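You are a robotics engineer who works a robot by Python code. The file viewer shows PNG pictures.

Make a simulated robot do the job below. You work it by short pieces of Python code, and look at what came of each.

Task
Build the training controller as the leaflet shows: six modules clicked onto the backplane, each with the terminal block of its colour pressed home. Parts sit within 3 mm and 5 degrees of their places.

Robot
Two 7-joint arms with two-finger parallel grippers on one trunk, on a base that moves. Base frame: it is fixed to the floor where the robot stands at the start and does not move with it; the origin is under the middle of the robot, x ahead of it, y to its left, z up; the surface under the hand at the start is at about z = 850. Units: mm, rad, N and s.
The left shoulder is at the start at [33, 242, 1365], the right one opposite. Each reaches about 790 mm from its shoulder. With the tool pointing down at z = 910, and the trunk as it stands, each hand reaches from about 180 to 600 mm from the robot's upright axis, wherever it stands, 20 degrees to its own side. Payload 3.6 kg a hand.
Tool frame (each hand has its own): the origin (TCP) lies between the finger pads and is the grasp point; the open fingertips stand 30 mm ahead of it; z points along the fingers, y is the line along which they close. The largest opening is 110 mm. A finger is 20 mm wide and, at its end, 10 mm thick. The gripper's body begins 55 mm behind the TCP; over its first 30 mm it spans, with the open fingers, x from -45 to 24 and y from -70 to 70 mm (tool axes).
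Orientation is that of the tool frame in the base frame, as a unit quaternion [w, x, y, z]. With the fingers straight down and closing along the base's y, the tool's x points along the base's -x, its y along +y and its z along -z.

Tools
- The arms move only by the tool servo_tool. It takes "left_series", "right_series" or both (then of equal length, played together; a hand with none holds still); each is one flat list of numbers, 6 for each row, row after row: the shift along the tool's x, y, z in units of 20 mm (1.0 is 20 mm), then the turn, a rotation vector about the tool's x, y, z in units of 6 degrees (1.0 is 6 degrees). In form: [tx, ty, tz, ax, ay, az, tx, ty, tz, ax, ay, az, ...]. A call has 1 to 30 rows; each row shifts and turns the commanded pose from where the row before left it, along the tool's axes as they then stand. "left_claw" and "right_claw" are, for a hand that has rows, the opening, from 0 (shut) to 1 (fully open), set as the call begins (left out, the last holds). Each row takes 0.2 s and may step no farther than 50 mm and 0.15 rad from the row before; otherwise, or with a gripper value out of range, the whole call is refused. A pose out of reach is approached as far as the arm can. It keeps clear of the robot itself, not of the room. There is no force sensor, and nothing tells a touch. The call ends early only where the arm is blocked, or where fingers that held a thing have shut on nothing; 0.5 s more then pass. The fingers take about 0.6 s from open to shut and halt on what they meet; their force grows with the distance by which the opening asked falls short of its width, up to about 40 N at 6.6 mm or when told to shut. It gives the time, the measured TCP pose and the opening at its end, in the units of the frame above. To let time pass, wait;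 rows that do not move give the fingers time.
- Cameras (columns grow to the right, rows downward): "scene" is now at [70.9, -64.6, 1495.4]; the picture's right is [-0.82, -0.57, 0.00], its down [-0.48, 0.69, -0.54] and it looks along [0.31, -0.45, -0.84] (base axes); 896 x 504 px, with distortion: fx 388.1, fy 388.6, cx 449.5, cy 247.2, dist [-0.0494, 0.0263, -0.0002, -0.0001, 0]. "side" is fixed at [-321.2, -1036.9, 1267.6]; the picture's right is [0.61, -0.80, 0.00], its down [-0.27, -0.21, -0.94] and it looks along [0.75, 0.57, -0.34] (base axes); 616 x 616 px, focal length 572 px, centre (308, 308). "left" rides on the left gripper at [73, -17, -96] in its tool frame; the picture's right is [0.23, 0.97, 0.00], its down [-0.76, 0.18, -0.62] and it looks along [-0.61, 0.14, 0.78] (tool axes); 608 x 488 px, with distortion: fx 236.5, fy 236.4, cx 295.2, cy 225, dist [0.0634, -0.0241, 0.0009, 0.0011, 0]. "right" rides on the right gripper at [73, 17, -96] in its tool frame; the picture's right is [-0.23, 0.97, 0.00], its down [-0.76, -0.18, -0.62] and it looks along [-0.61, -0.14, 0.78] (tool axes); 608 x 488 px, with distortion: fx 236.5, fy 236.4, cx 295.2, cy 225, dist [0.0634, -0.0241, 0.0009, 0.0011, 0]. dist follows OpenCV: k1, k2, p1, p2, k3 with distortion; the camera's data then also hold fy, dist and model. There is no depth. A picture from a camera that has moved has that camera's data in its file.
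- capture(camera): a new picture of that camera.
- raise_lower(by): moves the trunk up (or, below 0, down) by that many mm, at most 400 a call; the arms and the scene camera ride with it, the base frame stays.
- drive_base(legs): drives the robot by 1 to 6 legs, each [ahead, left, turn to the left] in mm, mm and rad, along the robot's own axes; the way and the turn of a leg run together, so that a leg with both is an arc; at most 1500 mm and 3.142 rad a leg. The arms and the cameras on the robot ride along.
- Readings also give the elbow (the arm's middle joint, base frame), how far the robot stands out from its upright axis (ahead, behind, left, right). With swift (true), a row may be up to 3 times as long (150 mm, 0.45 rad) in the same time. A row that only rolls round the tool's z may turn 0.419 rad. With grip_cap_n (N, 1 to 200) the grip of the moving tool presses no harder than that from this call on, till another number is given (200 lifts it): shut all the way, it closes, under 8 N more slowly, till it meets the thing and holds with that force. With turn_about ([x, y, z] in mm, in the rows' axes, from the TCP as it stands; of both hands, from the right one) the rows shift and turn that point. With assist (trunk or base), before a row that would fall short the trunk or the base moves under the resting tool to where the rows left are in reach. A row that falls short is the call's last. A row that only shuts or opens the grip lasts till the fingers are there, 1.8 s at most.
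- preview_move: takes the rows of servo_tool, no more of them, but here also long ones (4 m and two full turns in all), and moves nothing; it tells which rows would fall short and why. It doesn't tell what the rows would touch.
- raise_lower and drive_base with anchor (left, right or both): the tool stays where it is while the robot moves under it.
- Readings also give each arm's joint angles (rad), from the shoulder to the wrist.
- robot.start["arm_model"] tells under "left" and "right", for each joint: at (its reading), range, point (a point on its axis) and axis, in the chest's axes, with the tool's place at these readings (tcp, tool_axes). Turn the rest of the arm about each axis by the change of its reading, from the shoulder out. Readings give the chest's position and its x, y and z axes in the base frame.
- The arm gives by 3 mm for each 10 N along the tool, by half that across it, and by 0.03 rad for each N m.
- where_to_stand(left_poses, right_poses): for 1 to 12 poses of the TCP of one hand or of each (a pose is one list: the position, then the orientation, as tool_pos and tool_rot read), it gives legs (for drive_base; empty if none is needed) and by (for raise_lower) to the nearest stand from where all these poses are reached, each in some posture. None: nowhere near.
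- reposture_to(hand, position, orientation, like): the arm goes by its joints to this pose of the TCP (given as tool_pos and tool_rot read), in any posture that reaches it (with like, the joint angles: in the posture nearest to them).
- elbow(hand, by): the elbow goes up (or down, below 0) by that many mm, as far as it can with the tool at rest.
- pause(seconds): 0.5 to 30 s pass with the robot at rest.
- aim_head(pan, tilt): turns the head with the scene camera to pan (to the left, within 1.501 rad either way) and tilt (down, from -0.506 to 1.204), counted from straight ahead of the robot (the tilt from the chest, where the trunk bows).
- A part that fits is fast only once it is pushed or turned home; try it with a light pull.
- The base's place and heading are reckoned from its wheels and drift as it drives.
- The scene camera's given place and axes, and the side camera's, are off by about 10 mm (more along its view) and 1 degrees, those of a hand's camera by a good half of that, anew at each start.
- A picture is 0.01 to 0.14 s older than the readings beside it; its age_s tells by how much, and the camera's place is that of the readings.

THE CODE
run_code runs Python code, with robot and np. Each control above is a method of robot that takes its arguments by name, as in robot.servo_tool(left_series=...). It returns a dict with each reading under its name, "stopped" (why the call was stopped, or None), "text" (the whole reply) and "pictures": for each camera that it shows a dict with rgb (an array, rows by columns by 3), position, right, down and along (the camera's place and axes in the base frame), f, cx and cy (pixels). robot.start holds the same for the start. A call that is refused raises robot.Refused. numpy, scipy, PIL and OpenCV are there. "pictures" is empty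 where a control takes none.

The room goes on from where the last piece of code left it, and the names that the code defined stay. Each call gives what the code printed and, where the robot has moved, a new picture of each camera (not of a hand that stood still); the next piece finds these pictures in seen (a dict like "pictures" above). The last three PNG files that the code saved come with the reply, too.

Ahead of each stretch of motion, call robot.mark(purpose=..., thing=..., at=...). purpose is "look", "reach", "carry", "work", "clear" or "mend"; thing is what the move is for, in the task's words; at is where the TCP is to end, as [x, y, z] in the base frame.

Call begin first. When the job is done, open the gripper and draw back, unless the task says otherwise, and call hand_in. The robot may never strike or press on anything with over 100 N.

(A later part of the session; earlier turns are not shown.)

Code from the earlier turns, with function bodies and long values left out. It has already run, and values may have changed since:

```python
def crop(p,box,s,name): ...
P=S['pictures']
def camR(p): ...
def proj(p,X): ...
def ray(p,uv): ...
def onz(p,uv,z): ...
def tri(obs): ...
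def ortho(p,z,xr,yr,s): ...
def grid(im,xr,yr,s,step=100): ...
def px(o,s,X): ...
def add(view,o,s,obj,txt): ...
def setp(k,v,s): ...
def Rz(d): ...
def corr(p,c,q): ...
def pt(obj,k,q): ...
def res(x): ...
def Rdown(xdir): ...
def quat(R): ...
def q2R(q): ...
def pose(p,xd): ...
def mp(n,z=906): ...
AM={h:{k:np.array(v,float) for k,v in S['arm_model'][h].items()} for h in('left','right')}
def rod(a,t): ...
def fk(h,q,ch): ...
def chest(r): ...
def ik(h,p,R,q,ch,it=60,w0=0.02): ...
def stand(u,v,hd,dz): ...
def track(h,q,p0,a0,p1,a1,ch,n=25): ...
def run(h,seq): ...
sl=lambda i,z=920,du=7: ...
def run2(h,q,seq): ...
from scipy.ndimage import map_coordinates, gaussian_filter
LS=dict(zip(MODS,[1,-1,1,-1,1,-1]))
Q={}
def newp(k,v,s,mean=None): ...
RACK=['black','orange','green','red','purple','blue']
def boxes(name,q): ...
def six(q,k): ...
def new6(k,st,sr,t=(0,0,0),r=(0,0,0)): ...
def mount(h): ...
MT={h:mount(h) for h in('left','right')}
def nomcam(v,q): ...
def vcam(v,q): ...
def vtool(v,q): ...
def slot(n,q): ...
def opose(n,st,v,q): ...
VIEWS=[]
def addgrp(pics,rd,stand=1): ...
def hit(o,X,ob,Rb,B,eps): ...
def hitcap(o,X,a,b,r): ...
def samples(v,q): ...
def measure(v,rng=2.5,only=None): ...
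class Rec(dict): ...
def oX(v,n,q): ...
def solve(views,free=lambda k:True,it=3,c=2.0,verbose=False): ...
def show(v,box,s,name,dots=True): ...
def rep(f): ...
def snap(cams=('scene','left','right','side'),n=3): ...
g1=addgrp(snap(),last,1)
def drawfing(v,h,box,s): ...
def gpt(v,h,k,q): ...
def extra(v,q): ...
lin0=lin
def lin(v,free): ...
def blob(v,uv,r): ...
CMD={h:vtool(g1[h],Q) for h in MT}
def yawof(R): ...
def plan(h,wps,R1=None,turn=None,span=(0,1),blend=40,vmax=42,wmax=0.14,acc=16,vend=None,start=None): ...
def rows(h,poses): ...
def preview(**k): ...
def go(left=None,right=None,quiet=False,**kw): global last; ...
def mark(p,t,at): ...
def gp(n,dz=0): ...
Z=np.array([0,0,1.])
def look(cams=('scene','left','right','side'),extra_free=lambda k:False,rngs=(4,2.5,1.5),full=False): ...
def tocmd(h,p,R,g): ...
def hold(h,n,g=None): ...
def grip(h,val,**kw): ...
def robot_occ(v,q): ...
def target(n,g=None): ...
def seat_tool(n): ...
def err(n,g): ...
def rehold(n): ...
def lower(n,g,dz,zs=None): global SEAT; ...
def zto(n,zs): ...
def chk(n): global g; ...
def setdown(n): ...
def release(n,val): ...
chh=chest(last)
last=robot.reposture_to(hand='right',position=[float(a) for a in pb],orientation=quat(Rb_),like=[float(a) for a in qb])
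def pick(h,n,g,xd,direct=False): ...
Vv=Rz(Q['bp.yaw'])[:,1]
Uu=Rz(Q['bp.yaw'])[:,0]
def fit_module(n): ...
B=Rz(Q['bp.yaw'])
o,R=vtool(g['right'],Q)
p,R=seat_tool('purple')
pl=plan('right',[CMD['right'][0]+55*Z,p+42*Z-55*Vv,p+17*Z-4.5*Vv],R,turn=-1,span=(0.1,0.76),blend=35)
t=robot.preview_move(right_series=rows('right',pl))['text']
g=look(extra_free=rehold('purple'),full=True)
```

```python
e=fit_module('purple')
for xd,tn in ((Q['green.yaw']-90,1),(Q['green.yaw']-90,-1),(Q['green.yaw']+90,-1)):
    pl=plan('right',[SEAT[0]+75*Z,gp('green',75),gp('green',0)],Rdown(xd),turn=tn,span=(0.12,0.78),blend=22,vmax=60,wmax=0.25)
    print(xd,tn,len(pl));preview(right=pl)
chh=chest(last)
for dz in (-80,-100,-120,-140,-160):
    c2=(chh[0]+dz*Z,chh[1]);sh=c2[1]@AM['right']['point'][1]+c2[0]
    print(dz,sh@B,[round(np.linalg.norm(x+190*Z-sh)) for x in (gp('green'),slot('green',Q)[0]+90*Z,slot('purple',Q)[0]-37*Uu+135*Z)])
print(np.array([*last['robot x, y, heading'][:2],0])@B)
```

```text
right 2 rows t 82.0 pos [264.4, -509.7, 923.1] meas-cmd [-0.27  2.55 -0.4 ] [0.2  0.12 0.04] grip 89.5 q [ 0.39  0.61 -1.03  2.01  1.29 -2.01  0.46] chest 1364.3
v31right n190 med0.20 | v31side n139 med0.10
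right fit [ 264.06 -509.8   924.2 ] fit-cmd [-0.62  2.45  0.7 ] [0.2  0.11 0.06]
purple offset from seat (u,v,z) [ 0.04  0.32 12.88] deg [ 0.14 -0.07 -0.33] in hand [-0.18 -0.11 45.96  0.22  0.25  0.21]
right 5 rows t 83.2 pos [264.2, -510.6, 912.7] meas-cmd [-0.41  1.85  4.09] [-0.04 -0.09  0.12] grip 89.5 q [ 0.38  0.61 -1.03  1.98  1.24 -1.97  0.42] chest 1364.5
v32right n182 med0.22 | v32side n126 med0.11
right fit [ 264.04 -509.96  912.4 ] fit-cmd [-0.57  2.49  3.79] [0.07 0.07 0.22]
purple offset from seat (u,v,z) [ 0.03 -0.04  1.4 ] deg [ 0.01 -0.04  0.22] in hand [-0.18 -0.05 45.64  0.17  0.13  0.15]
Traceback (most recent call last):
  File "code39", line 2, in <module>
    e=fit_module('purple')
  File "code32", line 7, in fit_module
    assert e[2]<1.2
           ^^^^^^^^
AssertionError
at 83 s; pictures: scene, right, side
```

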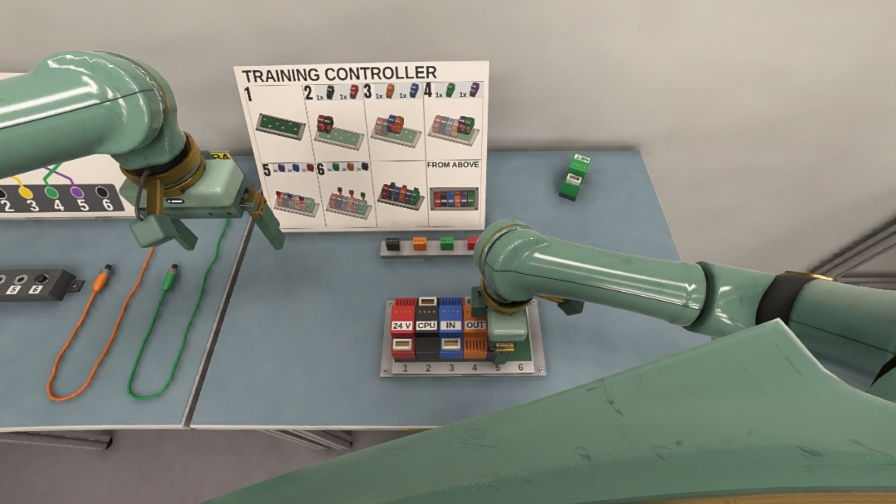

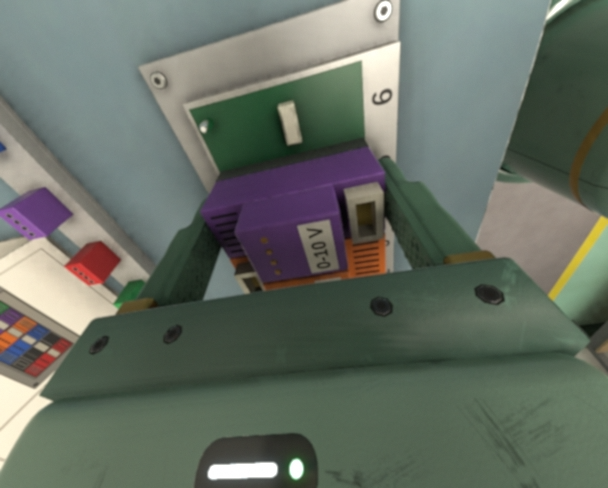

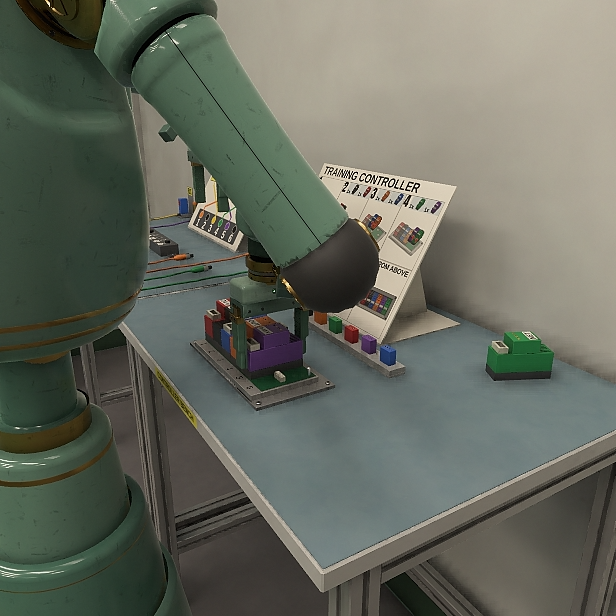

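```python
zto('purple',[-5,-8,-9]);e=chk('purple')
```

```text
right 3 rows t 83.8 pos [264.2, -510.6, 912.7] meas-cmd [-0.41  1.85 11.09] [-0.04 -0.09  0.12] grip 89.5 q [ 0.38  0.6  -1.03  1.97  1.24 -1.97  0.42] chest 1365.0
v33right n181 med0.23 | v33side n126 med0.10
right fit [ 263.98 -509.92  912.2 ] fit-cmd [-0.64  2.53 10.58] [0.03 0.01 0.22]
purple offset from seat (u,v,z) [-0.04  0.    1.07] deg [-0.01 -0.06  0.23] in hand [-0.22  0.   45.77  0.12  0.14  0.14]
at 84 s; pictures: scene, side
```

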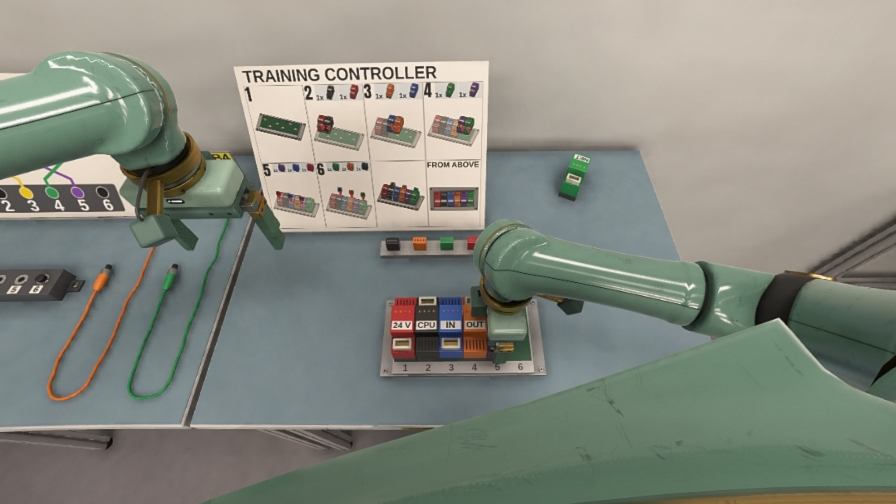

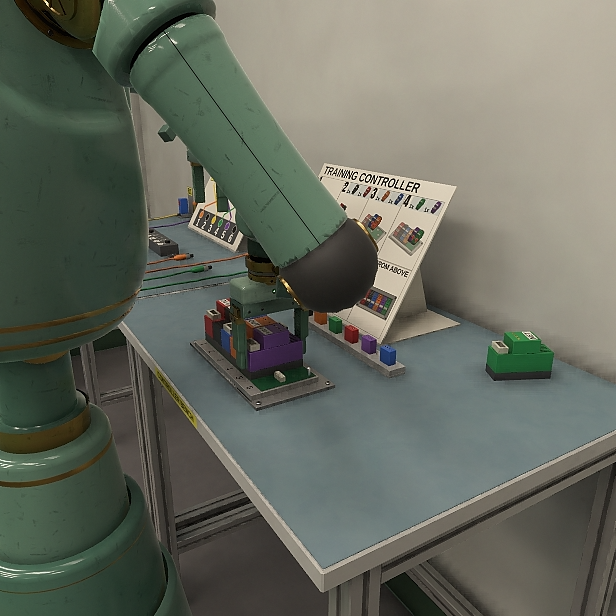

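```python
zto('purple',[-4,1,4.3]);e=chk('purple')
for xd,tn in ((Q['green.yaw']-90,1),(Q['green.yaw']-90,-1),(Q['green.yaw']+90,-1)):
    pl=plan('right',[SEAT[0]+75*Z,gp('green',75),gp('green',0)],Rdown(xd),turn=tn,span=(0.12,0.78),blend=22,vmax=60,wmax=0.25)
    print(xd,tn,len(pl));preview(right=pl)
chh=chest(last)
for dz in (-80,-100,-120,-140,-160):
    c2=(chh[0]+dz*Z,chh[1]);sh=c2[1]@AM['right']['point'][1]+c2[0]
    print(dz,sh@B,[round(np.linalg.norm(x+190*Z-sh)) for x in (gp('green'),slot('green',Q)[0]+90*Z,slot('purple',Q)[0]-37*Uu+135*Z)])
print(np.array([*last['robot x, y, heading'][:2],0])@B)
```

```text
right 3 rows t 84.7 pos [264.2, -510.6, 912.7] meas-cmd [-0.41  1.85 -2.21] [-0.04 -0.09  0.12] grip 89.5 q [ 0.38  0.61 -1.03  1.98  1.24 -1.97  0.42] chest 1363.9
v34right n182 med0.22 | v34side n125 med0.11
right fit [ 263.98 -509.92  912.2 ] fit-cmd [-0.63  2.52 -2.72] [0.04 0.02 0.23]
purple offset from seat (u,v,z) [-0.05  0.    1.06] deg [-0.02 -0.04  0.23] in hand [-0.22  0.02 45.78  0.1   0.15  0.15]
42.24621914951226 1 19
right hand would fall short: row 14, 15, 16, 17, 18, 19 (row 14: joint 7 at its end (1 is at the shoulder); short by 17.0 mm and 0.14 rad; the last pose is in reach with the trunk moved by -150.0 mm; with assist the robot looks for a place from which the rows are in reach)
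42.24621914951226 -1 23
right hand would fall short: row 20, 21, 22, 23 (row 20: the arm is stretched; short by 3.0 mm and 0.0 rad; the last pose is in reach with the trunk moved by -150.0 mm; with assist the robot looks for a place from which the rows are in reach)
222.24621914951226 -1 14
right hand would fall short: row 12, 13, 14 (row 12: the arm is stretched; short by 24.0 mm and 0.0 rad; the last pose is in reach with the trunk moved by -150.0 mm; with assist the robot looks for a place from which the rows are in reach)
-80 [ 209.56 -534.46 1283.5 ] [593, 289, 261]
-100 [ 209.56 -534.46 1263.5 ] [586, 280, 254]
-120 [ 209.56 -534.46 1243.5 ] [581, 272, 249]
-140 [ 209.56 -534.46 1223.5 ] [576, 265, 246]
-160 [ 209.56 -534.46 1203.5 ] [571, 260, 244]
[ 108.75 -307.86    0.  ]
at 85 s; pictures: scene, side
```

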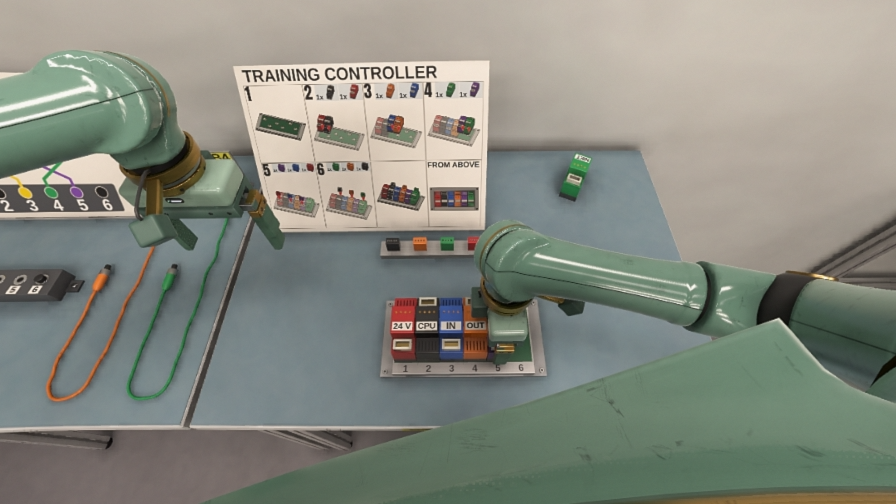

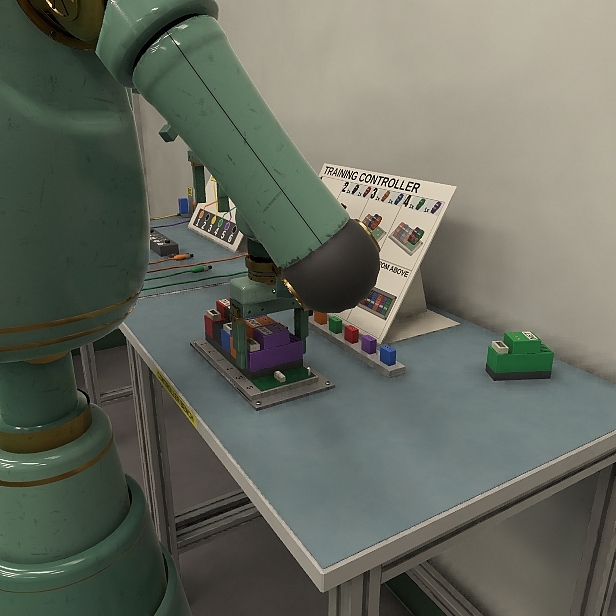

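```python
pg=gp('green',120);Rg=Rdown(Q['green.yaw']-90)
q=np.array([1.0,0.6,-0.8,0.7,1.5,-1.9,2.9])
rg0=AM['right']['range'].copy();AM['right']['range'][6]=[-9,9]
for j3 in (0.3,0,-0.3,-0.6,-0.9,-1.2,-1.5,-1.8,-2.1):
    q[2]=j3;q,e=ik('right',pg,Rg,q,chh,200,w0=0);print(q,round(q[6]-2*np.pi,2),round(e,4),fk('right',q,chh)[2][3]@B)
AM['right']['range']=rg0
for tn in (1,-1):
    pl=plan('right',[SEAT[0]+75*Z,pg],Rg,turn=tn,span=(0.13,1),blend=25,vmax=60,wmax=0.2)
    print(tn,len(pl));preview(right=pl)
```

```text
[ 0.95  0.42 -0.19  0.74  1.08 -2.02  2.8 ] -3.48 0.0001 [ 478.62 -582.63 1210.13]
[ 0.94  0.39 -0.1   0.74  1.   -2.04  2.78] -3.5 0.0 [ 478.27 -575.29 1207.42]
[ 0.95  0.42 -0.2   0.74  1.09 -2.02  2.8 ] -3.48 0.0 [ 478.68 -583.25 1210.44]
[ 0.97  0.49 -0.41  0.74  1.26 -1.96  2.84] -3.44 0.0 [ 480.26 -598.31 1219.01]
[ 1.03  0.57 -0.69  0.74  1.46 -1.87  2.87] -3.41 0.0001 [ 483.5  -613.86 1233.55]
[ 1.11  0.64 -1.    0.74  1.66 -1.75  2.87] -3.41 0.0001 [ 488.08 -625.18 1251.99]
[ 1.22  0.67 -1.3   0.74  1.84 -1.63  2.85] -3.43 0.0001 [ 493.32 -630.82 1271.66]
[ 1.33  0.68 -1.61  0.74  2.02 -1.51  2.81] -3.47 0.0002 [ 498.75 -631.14 1290.99]
[ 1.43  0.67 -1.9   0.74  2.2  -1.4   2.76] -3.52 0.0003 [ 504.12 -626.76 1309.17]
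1 20
right hand would fall short: row 17, 18, 19, 20 (row 17: joint 7 at its end (1 is at the shoulder); short by 10.0 mm and 0.07 rad; another posture of the arm reaches the last pose; with assist the robot looks for a place from which the rows are in reach)
-1 24
every row is in reach
at 85 s; pictures: scene, side
```

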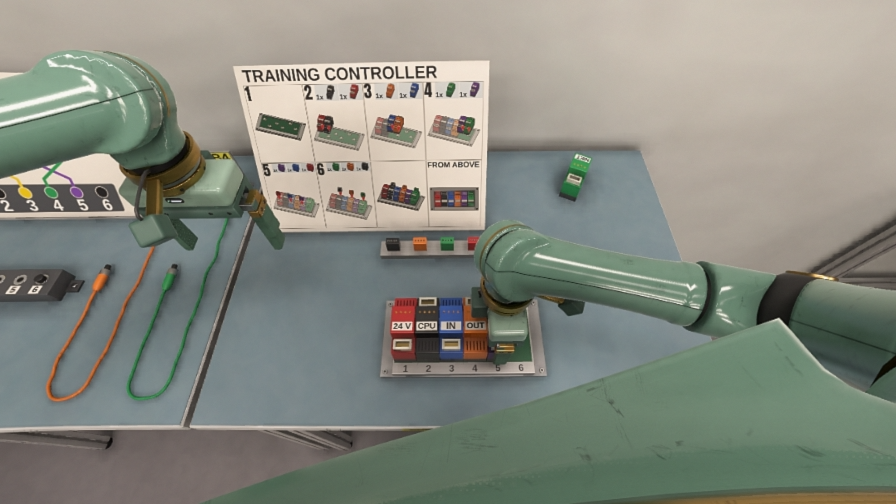

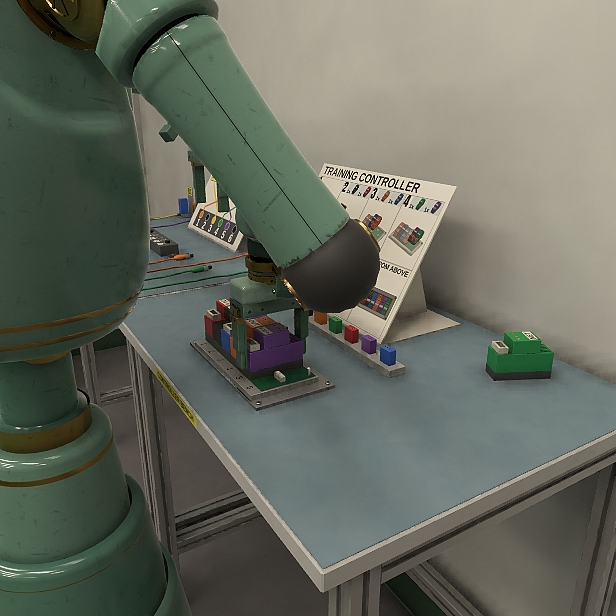

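```python
c=vcam(g1['scene'],Q)
crop(g1['scene']['pic'],(680,270,880,330),6,'a.png')
for uv in [(720,301),(780,300),(830,300)]: print('floor',onz(c,uv,0)@B)
for uv in [(560,151),(630,150),(300,426)]: print('table',onz(c,uv,850)@B)
c2=vcam(g1['right'],Q)
for uv in [(120,132),(220,138)]: print('floor r',onz(c2,(uv[0],uv[1]-7),0)@B)
print(gp('green')@B)
c=vcam(g['side'],Q);o=c['position'];ax=np.array(last['robot x, y, heading'][:2])
for uv in [(143,170),(148,230),(146,270),(138,295),(125,320),(105,338)]:
    d=ray(c,uv)[0];t=((ax-o[:2])@d[:2])/(d[:2]@d[:2]);X=o+t*d;print(uv,X@B,round(np.linalg.norm(X[:2]-ax)))
```

```text
floor [  871.79 -1422.89     0.  ]
floor [  872.86 -1677.54     0.  ]
floor [  870.67 -1884.78     0.  ]
table [ 867.06 -555.8   850.  ]
table [ 869.13 -717.49  850.  ]
table [294.39 -76.71 850.  ]
floor r [  877.88 -1508.04     0.  ]
floor r [  877.99 -1004.05     0.  ]
[ 767.57 -565.61  895.71]
(143, 170) [ 272.08 -352.33 1173.13] 169
(148, 230) [ 270.92 -351.72 1096.74] 168
(146, 270) [ 263.88 -348.13 1042.72] 160
(138, 295) [ 251.22 -342.12 1007.94] 147
(125, 320) [ 231.97 -334.02  972.77] 126
(105, 338) [ 204.53 -324.49  948.58] 97
at 85 s; pictures: a.png
```

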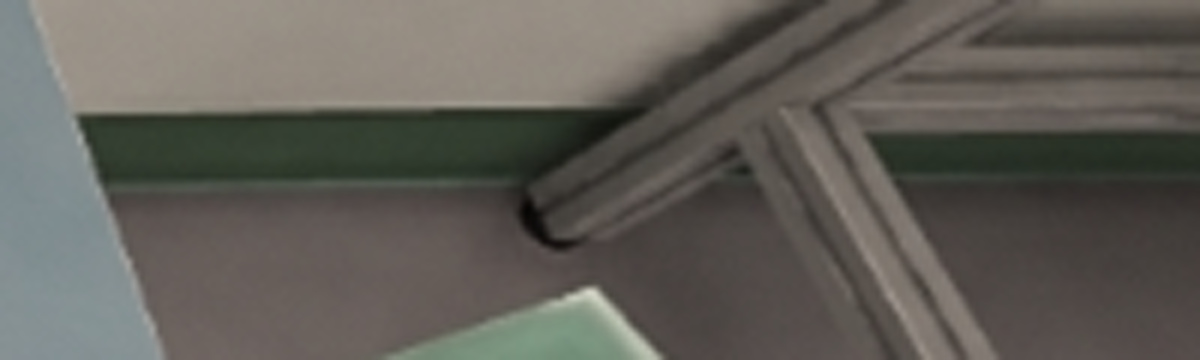

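```python
mark('clear','purple module',SEAT[0]+75*Z)
SEAT=(SEAT[0]+0.7*Z,SEAT[1]);release('purple',1.0)
pl=plan('right',[SEAT[0]+75*Z,pg+[0.5,-1.0,0]],Rg,turn=-1,span=(0.13,1),blend=25,wmax=0.147)
print(len(pl))
mark('reach','green module',gp('green'))
go(right=pl)
g=look(extra_free=lambda k:k.startswith('s_'),full=True);rep(lambda k:k.startswith(('s_','green')) and '.r' not in k)
o,R=vtool(g['right'],Q);print((gp('green')-o)@R)
def trunk(by,**kw):
    global last
    last=robot.raise_lower(by=by,**kw);print(last['text'])
    for h in MT:
        if kw.get('anchor') not in (h,'both'): CMD[h]=(CMD[h][0]+by*Z,CMD[h][1])
trunk(-62)
```

```text
purple offset from seat (u,v,z) [-0.05  0.    1.06] deg [-0.02 -0.04  0.23] in hand [-0.22  0.02 45.78  0.1   0.15  0.15]
right 2 rows t 85.6 pos [264.8, -511.7, 912.2] meas-cmd [0.19 0.75 0.39] [-0.04 -0.09  0.12] grip 109.6 q [ 0.38  0.61 -1.03  1.98  1.24 -1.97  0.42] chest 1364.8
30
right 30 rows t 91.8 pos [508.3, -807.0, 1015.6] meas-cmd [ 0.81  1.49 -0.11] [0.02 0.26 0.31] grip 109.6 q [ 1.03  0.56 -0.7   0.73  1.46 -1.86  2.86] chest 1364.7
v35scene n124 med0.11 | v35left n94 med0.13 | v35right n83 med0.28 | v35side n176 med0.13
left fit [ 447.9  -198.63 1084.2 ] fit-cmd [-0.7  -0.51 -0.8 ] [-0.05  0.4  -0.22]
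right fit [ 507.1  -805.91 1015.38] fit-cmd [-0.39  2.58 -0.33] [0.13 0.16 0.37]
green.x 507.08±0.20; green.y -807.56±0.20; green.yaw 132.24±0.06; s_red.t0 0.16±0.04; s_red.t1 0.06±0.08; s_red.t2 0.55±0.06; s_black.t0 0.04±0.04; s_black.t1 -0.29±0.08; s_black.t2 0.74±0.06; s_blue.t0 -0.01±0.11; s_blue.t1 0.21±0.37; s_blue.t2 0.26±0.11; s_orange.t0 -0.17±0.11; s_orange.t1 0.67±0.38; s_orange.t2 0.52±0.11; s_purple.t0 0.20±0.30; s_purple.t1 0.15±0.48; s_purple.t2 0.61±0.21
[ -1.06   1.64 119.73]
t: 93.1
left_tool_pos: [446.8, -196.4, 1022.6]
left_tool_rot: [-0.003, 0.188, 0.982, -0.002]
left_grip_width: 109.4
left_joint angles: [1.517, 0.691, -1.698, 1.799, 1.944, -1.67, 1.342]
left_elbow: [324.9, 57.5, 1268.4]
right_tool_pos: [508.7, -806.8, 955.7]
right_tool_rot: [0.0, 0.932, 0.364, 0.0]
right_grip_width: 109.6
right_joint angles: [0.93, 0.476, -0.284, 0.841, 1.218, -2.058, 2.882]
right_elbow: [231.4, -731.8, 1142.7]
trunk travel left (down, up): [-417.0, 346.0]
robot x, y, heading: [-11.6, -326.4, -0.091]
stands out: [649.0, 290.0, 485.0, 485.0]
chest position: [10.8, -332.5, 1302.0]
chest axes: [[0.994, -0.0893, -0.0637], [0.0895, 0.996, 0.0], [0.0634, -0.0057, 0.998]]
head pan, tilt: [-0.278, 1.0]
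at 93 s; pictures: scene, right, left, side
```

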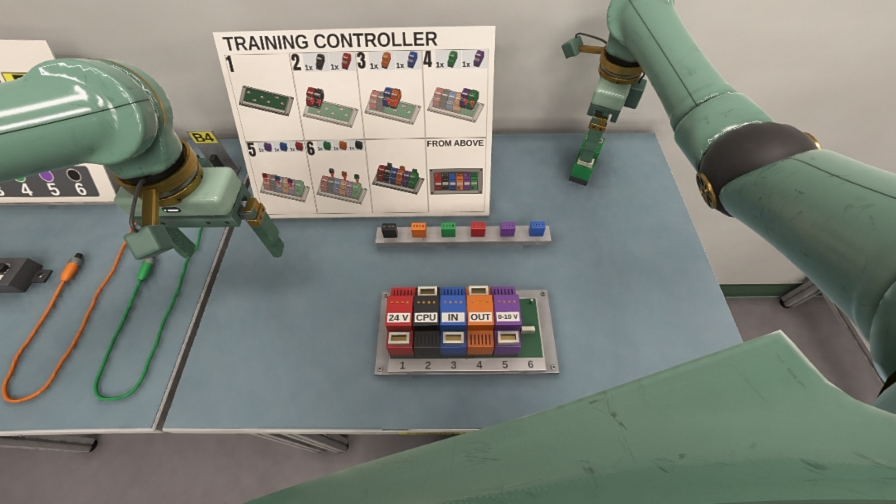

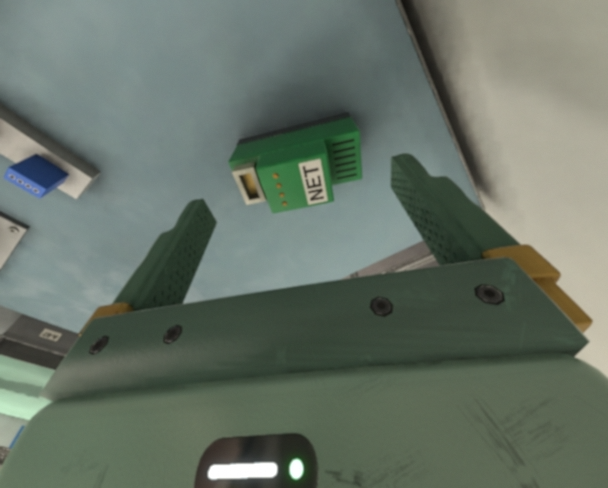

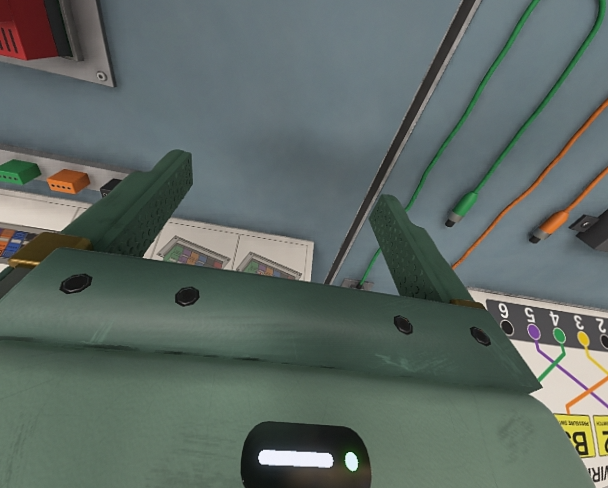

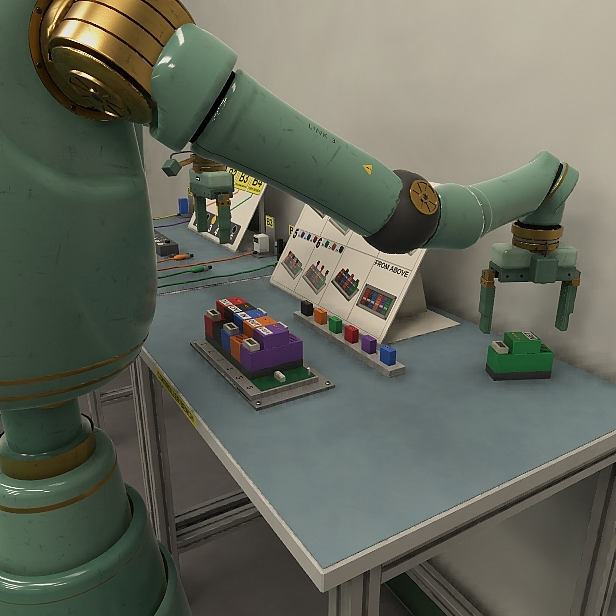

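```python
g=look();o,R=vtool(g['right'],Q);print((gp('green')-o)@R)
for h in MT: CMD[h]=vtool(g[h],Q)
pl=plan('right',[gp('green')],Rg,vmax=25,acc=12)
t=robot.preview_move(right_series=rows('right',pl))['text'];print(len(pl),t);assert 'every row' in t
g=pick('right','green',g,Q['green.yaw']-90)
p,R=seat_tool('green');print(yawof(R))
pl=plan('right',[CMD['right'][0]+62*Z-8*Uu,p+42*Z-75*Vv+5*Uu,p+17*Z-4.5*Vv],R,turn=1,span=(0.09,0.83),blend=40,wmax=0.147)
t=robot.preview_move(right_series=rows('right',pl[1::2]))['text'];print(len(pl),t)
for a,b in pl: print(a@B,round(yawof(b)))
```

```text
v36scene n140 med0.13 | v36left n71 med0.14 | v36right n82 med0.26 | v36side n177 med0.11
left fit [ 447.9  -197.26 1022.87] fit-cmd [-0.71  0.86 -0.13] [-0.14  0.31 -0.18]
right fit [ 507.36 -806.09  954.84] fit-cmd [-0.12  2.4   1.13] [-0.07  0.08  0.4 ]
[-1.09  0.89 59.19]
6 every row is in reach
right 6 rows t 94.9 pos [508.7, -807.9, 894.3] meas-cmd [ 1.62 -0.34 -1.35] [-0.08  0.21 -0.04] grip 109.6 q [ 0.96  0.43 -0.35  0.58  1.08 -1.75  2.68] chest 1302.0
right 1 rows t 95.6 pos [509.0, -807.8, 894.8] meas-cmd [ 1.92 -0.24 -0.85] [-0.08  0.21 -0.04] grip 89.7 q [ 0.96  0.43 -0.35  0.58  1.08 -1.75  2.67] chest 1302.0
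v37right n79 med0.17
right fit [ 507.48 -807.3   895.3 ] fit-cmd [ 0.39  0.26 -0.35] [ 0.02  0.18 -0.02]
h_green.t0 -0.38±0.11; h_green.r0 -0.04±0.11; h_green.t1 0.05±0.12; h_green.r1 0.45±0.11; h_green.t2 45.48±0.11; h_green.r2 -0.11±0.11
-111.56088332162949
31 every row is in reach
[ 766.5  -565.63  904.86] 42
[ 763.2  -565.6   929.38] 42
[ 756.59 -564.5   944.46] 49
[ 746.3  -562.32  952.42] 57
[ 733.9  -559.5   956.16] 65
[ 720.99 -556.48  957.06] 74
[ 708.04 -553.42  956.87] 82
[ 695.09 -550.36  956.67] 90
[ 682.14 -547.3   956.47] 99
[ 669.19 -544.24  956.28] 107
[ 656.24 -541.18  956.08] 115
[ 643.3  -538.12  955.88] 123
[ 630.35 -535.05  955.69] 132
[ 617.4  -531.99  955.49] 140
[ 604.45 -528.93  955.3 ] 148
[ 591.5  -525.87  955.1 ] 157
[ 578.55 -522.81  954.9 ] 165
[ 565.6  -519.75  954.71] 173
[ 552.65 -516.69  954.51] -178
[ 539.7  -513.62  954.32] -170
[ 526.76 -510.56  954.12] -162
[ 513.81 -507.5   953.92] -154
[ 500.86 -504.44  953.73] -145
[ 487.91 -501.38  953.53] -137
[ 474.97 -498.27  953.32] -129
[ 462.43 -493.95  952.64] -120
[ 451.3  -487.22  951.  ] -112
[ 436.04 -461.58  942.85] -112
[ 433.91 -438.66  934.75] -112
[ 432.91 -424.46  929.72] -112
[ 432.52 -418.96  927.77] -112
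at 96 s; pictures: scene, right, side
```

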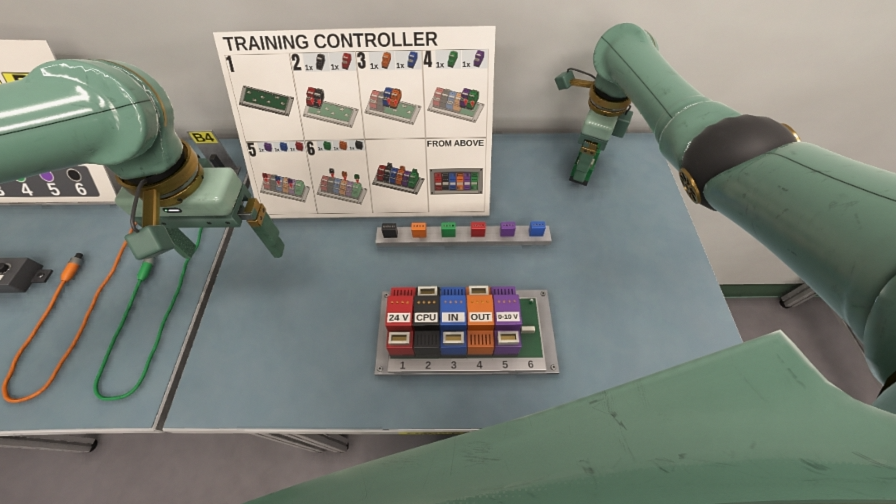

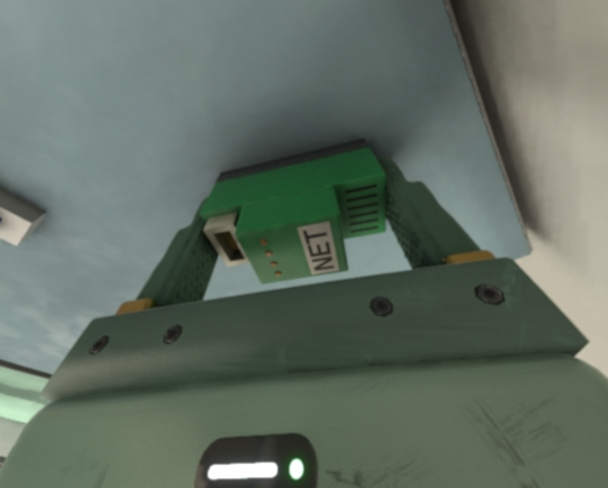

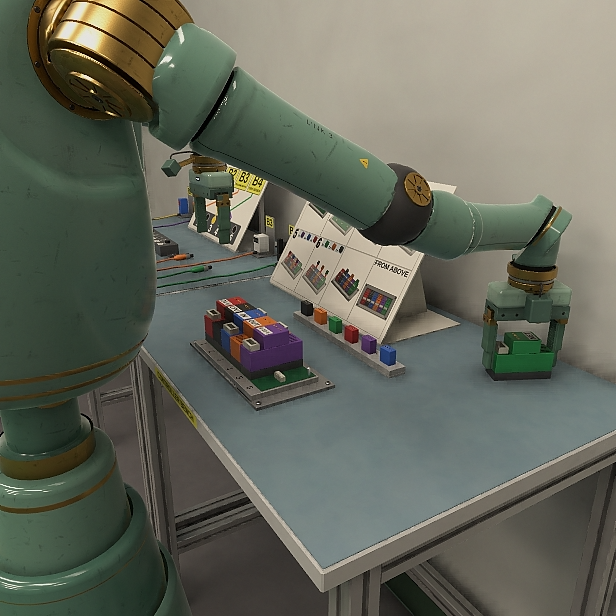

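```python
pl=pl[:-2]+pl[-1:];pl[-2]=(pl[-2][0]*0.55+pl[-1][0]*0.45,pl[-2][1]);pl[-3]=(pl[-3][0]*0.8+pl[-2][0]*0.2,pl[-3][1])
mark('carry','green module',p)
go(right=pl)
g=look(extra_free=rehold('green'),full=True);e=err('green',g)
show(g['right'],(100,0,500,330),3,'a.png')
```

```text
right 30 rows t 102.6 pos [251.7, -549.4, 927.0] meas-cmd [ 2.75 -1.11 -0.77] [ 0.01 -0.21 -0.2 ] grip 89.7 q [ 0.18  0.61 -0.64  2.28  1.55 -2.47  0.6 ] chest 1303.6
v38scene n103 med0.16 | v38left n70 med0.13 | v38right n155 med0.18 | v38side n31 med0.06
left fit [ 447.87 -197.59 1022.18] fit-cmd [-0.03 -0.33 -0.69] [ 0.05  0.09 -0.02]
right fit [ 250.01 -547.95  927.41] fit-cmd [ 1.06  0.34 -0.36] [-0.06 -0.17 -0.2 ]
green offset from seat (u,v,z) [ 1.   -3.99 16.74] deg [-0.07 -0.24 -0.29] in hand [-0.18  0.03 45.4   0.03  0.53 -0.02]
at 103 s; pictures: scene, right, side, a.png
```

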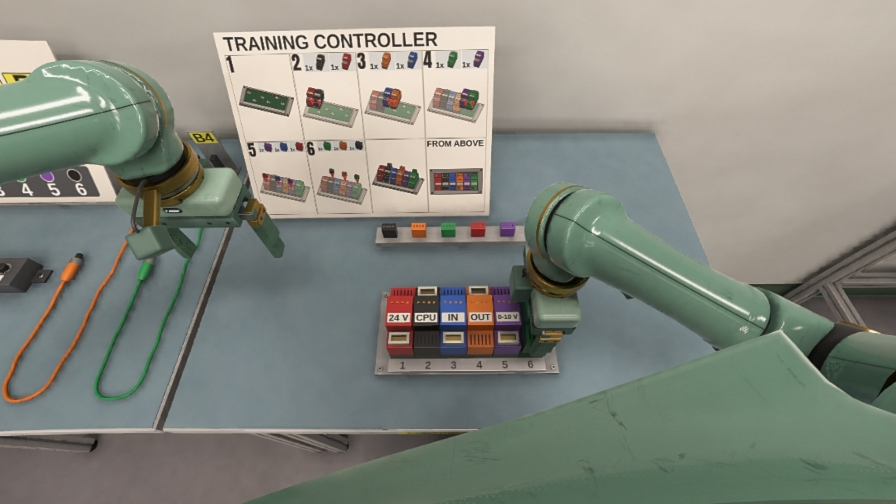

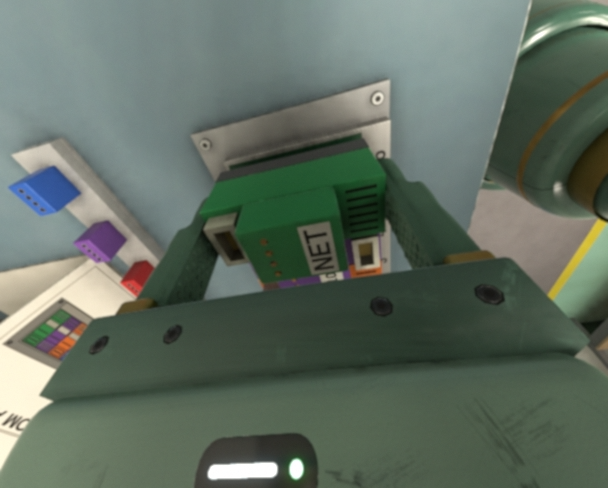

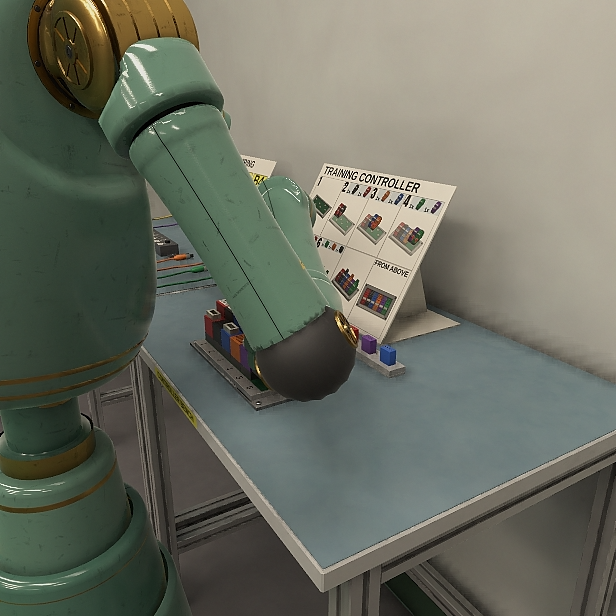

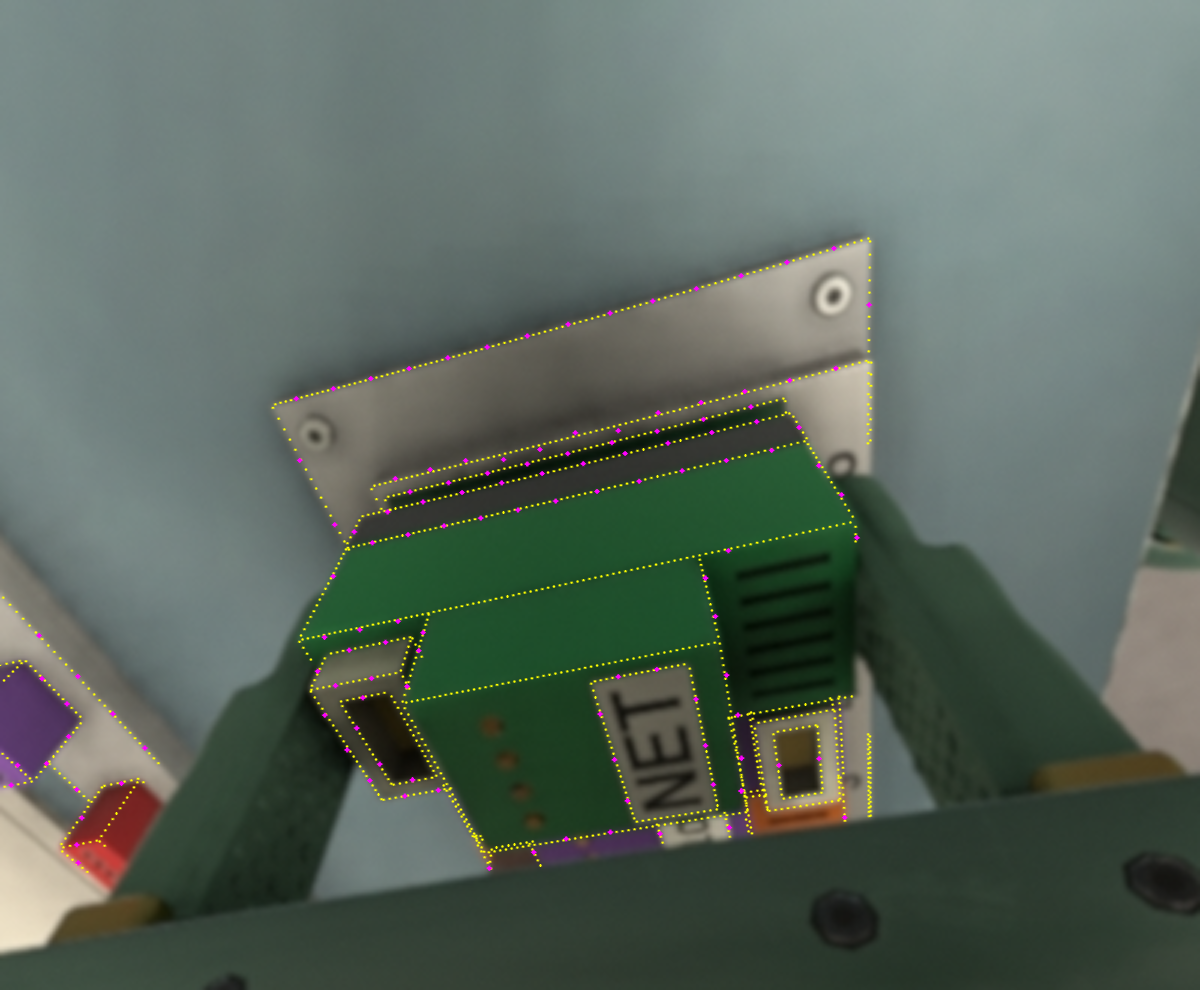

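```python
n='green'
mark('work',n+' module',seat_tool(n)[0])
lower(n,g,0,zs=[15.5,13]);e=chk(n)
assert np.hypot(*e[:2])<1.6
lower(n,g,-2);e=chk(n)
assert e[2]<2
zto(n,[-5,-8,-9,-9,-4,0.5,4]);e=chk(n);print(last['right_elbow'])
```

```text
right 2 rows t 103.5 pos [250.8, -544.4, 922.7] meas-cmd [ 1.15 -0.07 -1.33] [-0.12  0.16 -0.07] grip 89.7 q [ 0.18  0.59 -0.65  2.26  1.54 -2.46  0.58] chest 1303.6
v39right n167 med0.17 | v39side n29 med0.06
right fit [ 250.63 -543.89  922.93] fit-cmd [ 0.98  0.45 -1.09] [-0.1   0.11 -0.01]
green offset from seat (u,v,z) [-0.31 -0.01 12.27] deg [-0.14  0.21  0.17] in hand [-0.2   0.03 45.39  0.06  0.53 -0.  ]
right 5 rows t 104.8 pos [251.3, -544.4, 911.6] meas-cmd [1.55 0.07 1.84] [-0.51 -0.1  -0.32] grip 89.7 q [ 0.15  0.58 -0.64  2.24  1.46 -2.41  0.52] chest 1303.7
v40right n142 med0.20 | v40side n29 med0.06
right fit [ 250.87 -543.65  911.17] fit-cmd [1.12 0.83 1.41] [-0.35  0.02 -0.22]
green offset from seat (u,v,z) [-0.09  0.17  0.98] deg [-0.09  0.01 -0.23] in hand [-0.13  0.26 44.91 -0.12  0.41  0.01]
right 7 rows t 106.5 pos [251.3, -544.4, 911.6] meas-cmd [ 1.55  0.07 -4.16] [-0.16 -0.   -0.32] grip 89.7 q [ 0.15  0.58 -0.64  2.24  1.46 -2.41  0.52] chest 1303.2
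v41right n141 med0.19 | v41side n29 med0.07
right fit [ 250.84 -543.69  911.17] fit-cmd [ 1.09  0.79 -4.59] [-0.14 -0.05 -0.21]
green offset from seat (u,v,z) [-0.21  0.11  1.1 ] deg [-0.06  0.11 -0.19] in hand [ 0.06  0.35 44.8  -0.21  0.6  -0.01]
[40.3, -736.2, 1037.1]
at 107 s; pictures: scene, right, side
```

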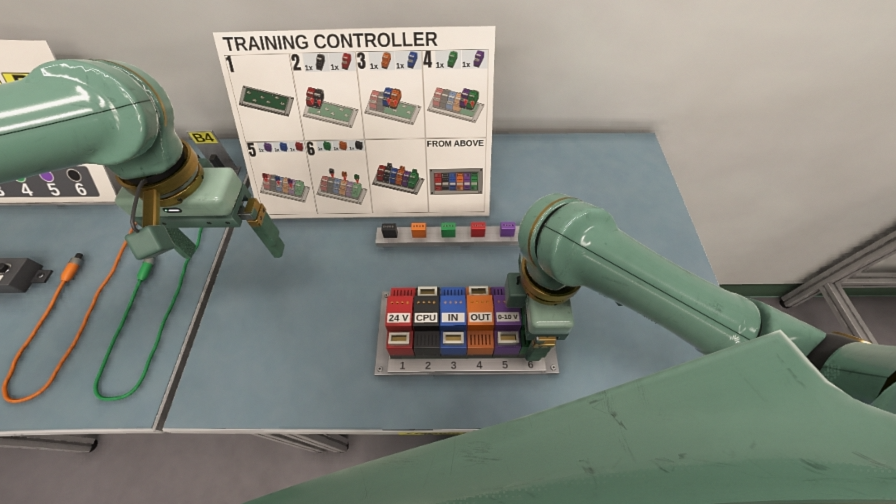

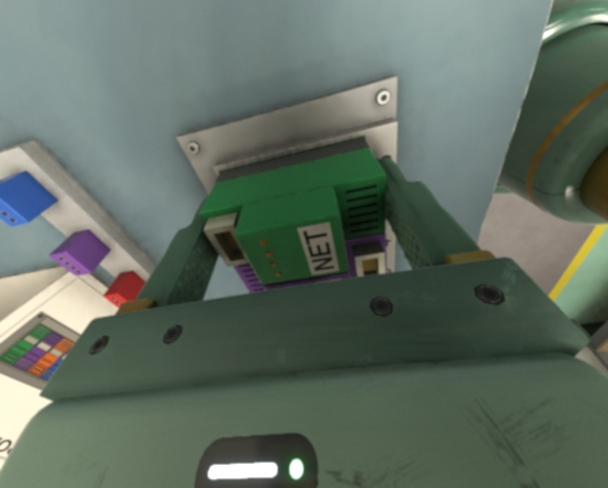

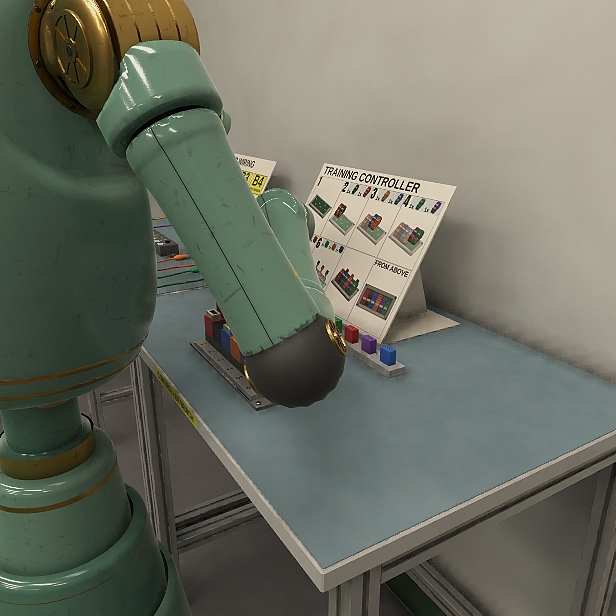

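```python
X,e_=tri([(vcam(g1['scene'],Q),(373.5,178)),(vcam(g1['side'],Q),(226,113))]);o,R=vtool(g1['left'],Q);print('cam cube',(X-o)@R,e_)
setdown('green')
TZ=36.5
Rt=Rdown(Q['bp.yaw']+180)
def tp(m,dz=0): return np.array([Q['t'+m+'.x'],Q['t'+m+'.y'],Q['zt']+Q['rh']+TZ+dz])-2*LS[m]*Uu
def sp(m,dz=0): return target('t'+m)[0]+(TZ+dz)*Z-2*LS[m]*Uu
ps=[(SEAT[0]+70*Z,SEAT[1])]
for m in ('red','blue','purple'): ps+=[(tp(m,70),Rt),(tp(m),Rt),(tp(m,90),Rt),(sp(m,42),Rt),(sp(m,-8),Rt),(sp(m,35),Rt)]
preview(right=ps)
ps=[(SEAT[0]+70*Z,SEAT[1])]
for m in ('black','orange','green'): ps+=[(tp(m,70),Rt),(tp(m),Rt),(tp(m,70),Rt),(sp(m,30),Rt),(sp(m,-8),Rt),(sp(m,35),Rt)]
preview(right=ps)
for m in RACK: print(m,tp(m)@B,Q['t'+m+'.yaw'],sp(m)@B)
# test linear-light edges
from scipy.ndimage import spline_filter
Qs=dict(Q)
for gam in (1,1.6,2.2):
    for v in VIEWS:
        im=v['pic'].get('avg',v['pic']['rgb']).astype(np.float32)
        v['spl']=[spline_filter(gaussian_filter(100/gam*(im[...,c]/100)**gam,0.5),3,output=np.float32) for c in range(3)];measure(v,1.5)
    solve(VIEWS,it=2)
    print(gam,{c:(lambda a:(len(a),round(np.median(a),3)))(np.concatenate([abs(l[0]*l[2]) for l in [lin0(v,lambda k:False) for v in VIEWS if v['cam']==c and v['obs']]])) for c in P})
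    rep(lambda k:k in('L','W','H','Ht','ca','cl','cw','ol','ow','Hc','bl','bw','bh','gh','pitch') or (k.startswith('s_') and k.endswith('t2')))
```

```text
cam cube [  80.49  -19.49 -114.02] [array([ 0.02, -0.07]), array([-0.03,  0.03])]
green offset from seat (u,v,z) [-0.21  0.11  1.1 ] deg [-0.06  0.11 -0.19] in hand [ 0.06  0.35 44.8  -0.21  0.6  -0.01]
every row is in reach
every row is in reach
black [ 604.4  -197.61  899.5 ] -21.52942756476396 [ 468.55 -268.23  955.45]
orange [ 604.33 -247.68  899.5 ] -20.815147684471913 [ 468.53 -340.55  955.16]
green [ 604.41 -297.6   899.5 ] -21.74385003555592 [ 468.27 -413.6   955.92]
red [ 600.54 -347.6   899.5 ] -20.56321454051072 [ 396.63 -232.43  955.37]
purple [ 600.51 -397.51  899.5 ] -21.507336813512417 [ 396.62 -377.57  955.51]
blue [ 600.68 -447.38  899.5 ] -20.804477165021545 [ 396.51 -304.64  955.28]
1 {'scene': (2056, np.float64(0.107)), 'right': (4535, np.float64(0.206)), 'left': (3423, np.float64(0.145)), 'side': (6554, np.float64(0.106))}
L 89.19±0.04; W 34.64±0.03; H 43.84±0.03; Ht 65.54±0.04; ca 33.96±0.02; cl 15.17±0.02; cw 27.09±0.03; Hc 53.05±0.04; ol 8.43±0.02; ow 20.37±0.03; gh 15.67±0.06; pitch 36.33±0.02; bl 13.44±0.03; bw 23.38±0.02; bh 24.16±0.02; s_red.t2 0.50±0.06; s_black.t2 0.68±0.06; s_blue.t2 0.49±0.11; s_orange.t2 0.57±0.10; s_purple.t2 0.55±0.11; s_green.t2 1.10±9.00
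1.6 {'scene': (1877, np.float64(0.099)), 'right': (4248, np.float64(0.15)), 'left': (3236, np.float64(0.133)), 'side': (6382, np.float64(0.102))}
L 89.24±0.04; W 34.67±0.03; H 43.88±0.04; Ht 65.57±0.04; ca 33.96±0.02; cl 15.10±0.02; cw 27.07±0.03; Hc 53.05±0.04; ol 8.53±0.02; ow 20.50±0.03; gh 15.73±0.06; pitch 36.34±0.02; bl 13.55±0.03; bw 23.50±0.02; bh 24.29±0.02; s_red.t2 0.56±0.06; s_black.t2 0.74±0.06; s_blue.t2 0.60±0.11; s_orange.t2 0.73±0.10; s_purple.t2 0.53±0.12; s_green.t2 1.10±9.00
2.2 {'scene': (1861, np.float64(0.1)), 'right': (3995, np.float64(0.132)), 'left': (3111, np.float64(0.131)), 'side': (6271, np.float64(0.104))}
L 89.28±0.05; W 34.71±0.03; H 43.89±0.04; Ht 65.61±0.04; ca 33.96±0.02; cl 15.03±0.02; cw 27.05±0.03; Hc 53.01±0.04; ol 8.60±0.02; ow 20.63±0.03; gh 15.74±0.06; pitch 36.35±0.02; bl 13.63±0.03; bw 23.61±0.02; bh 24.39±0.02; s_red.t2 0.64±0.06; s_black.t2 0.82±0.07; s_blue.t2 0.65±0.11; s_orange.t2 0.89±0.10; s_purple.t2 0.56±0.13; s_green.t2 1.10±9.00
at 107 s; pictures: scene, side
```

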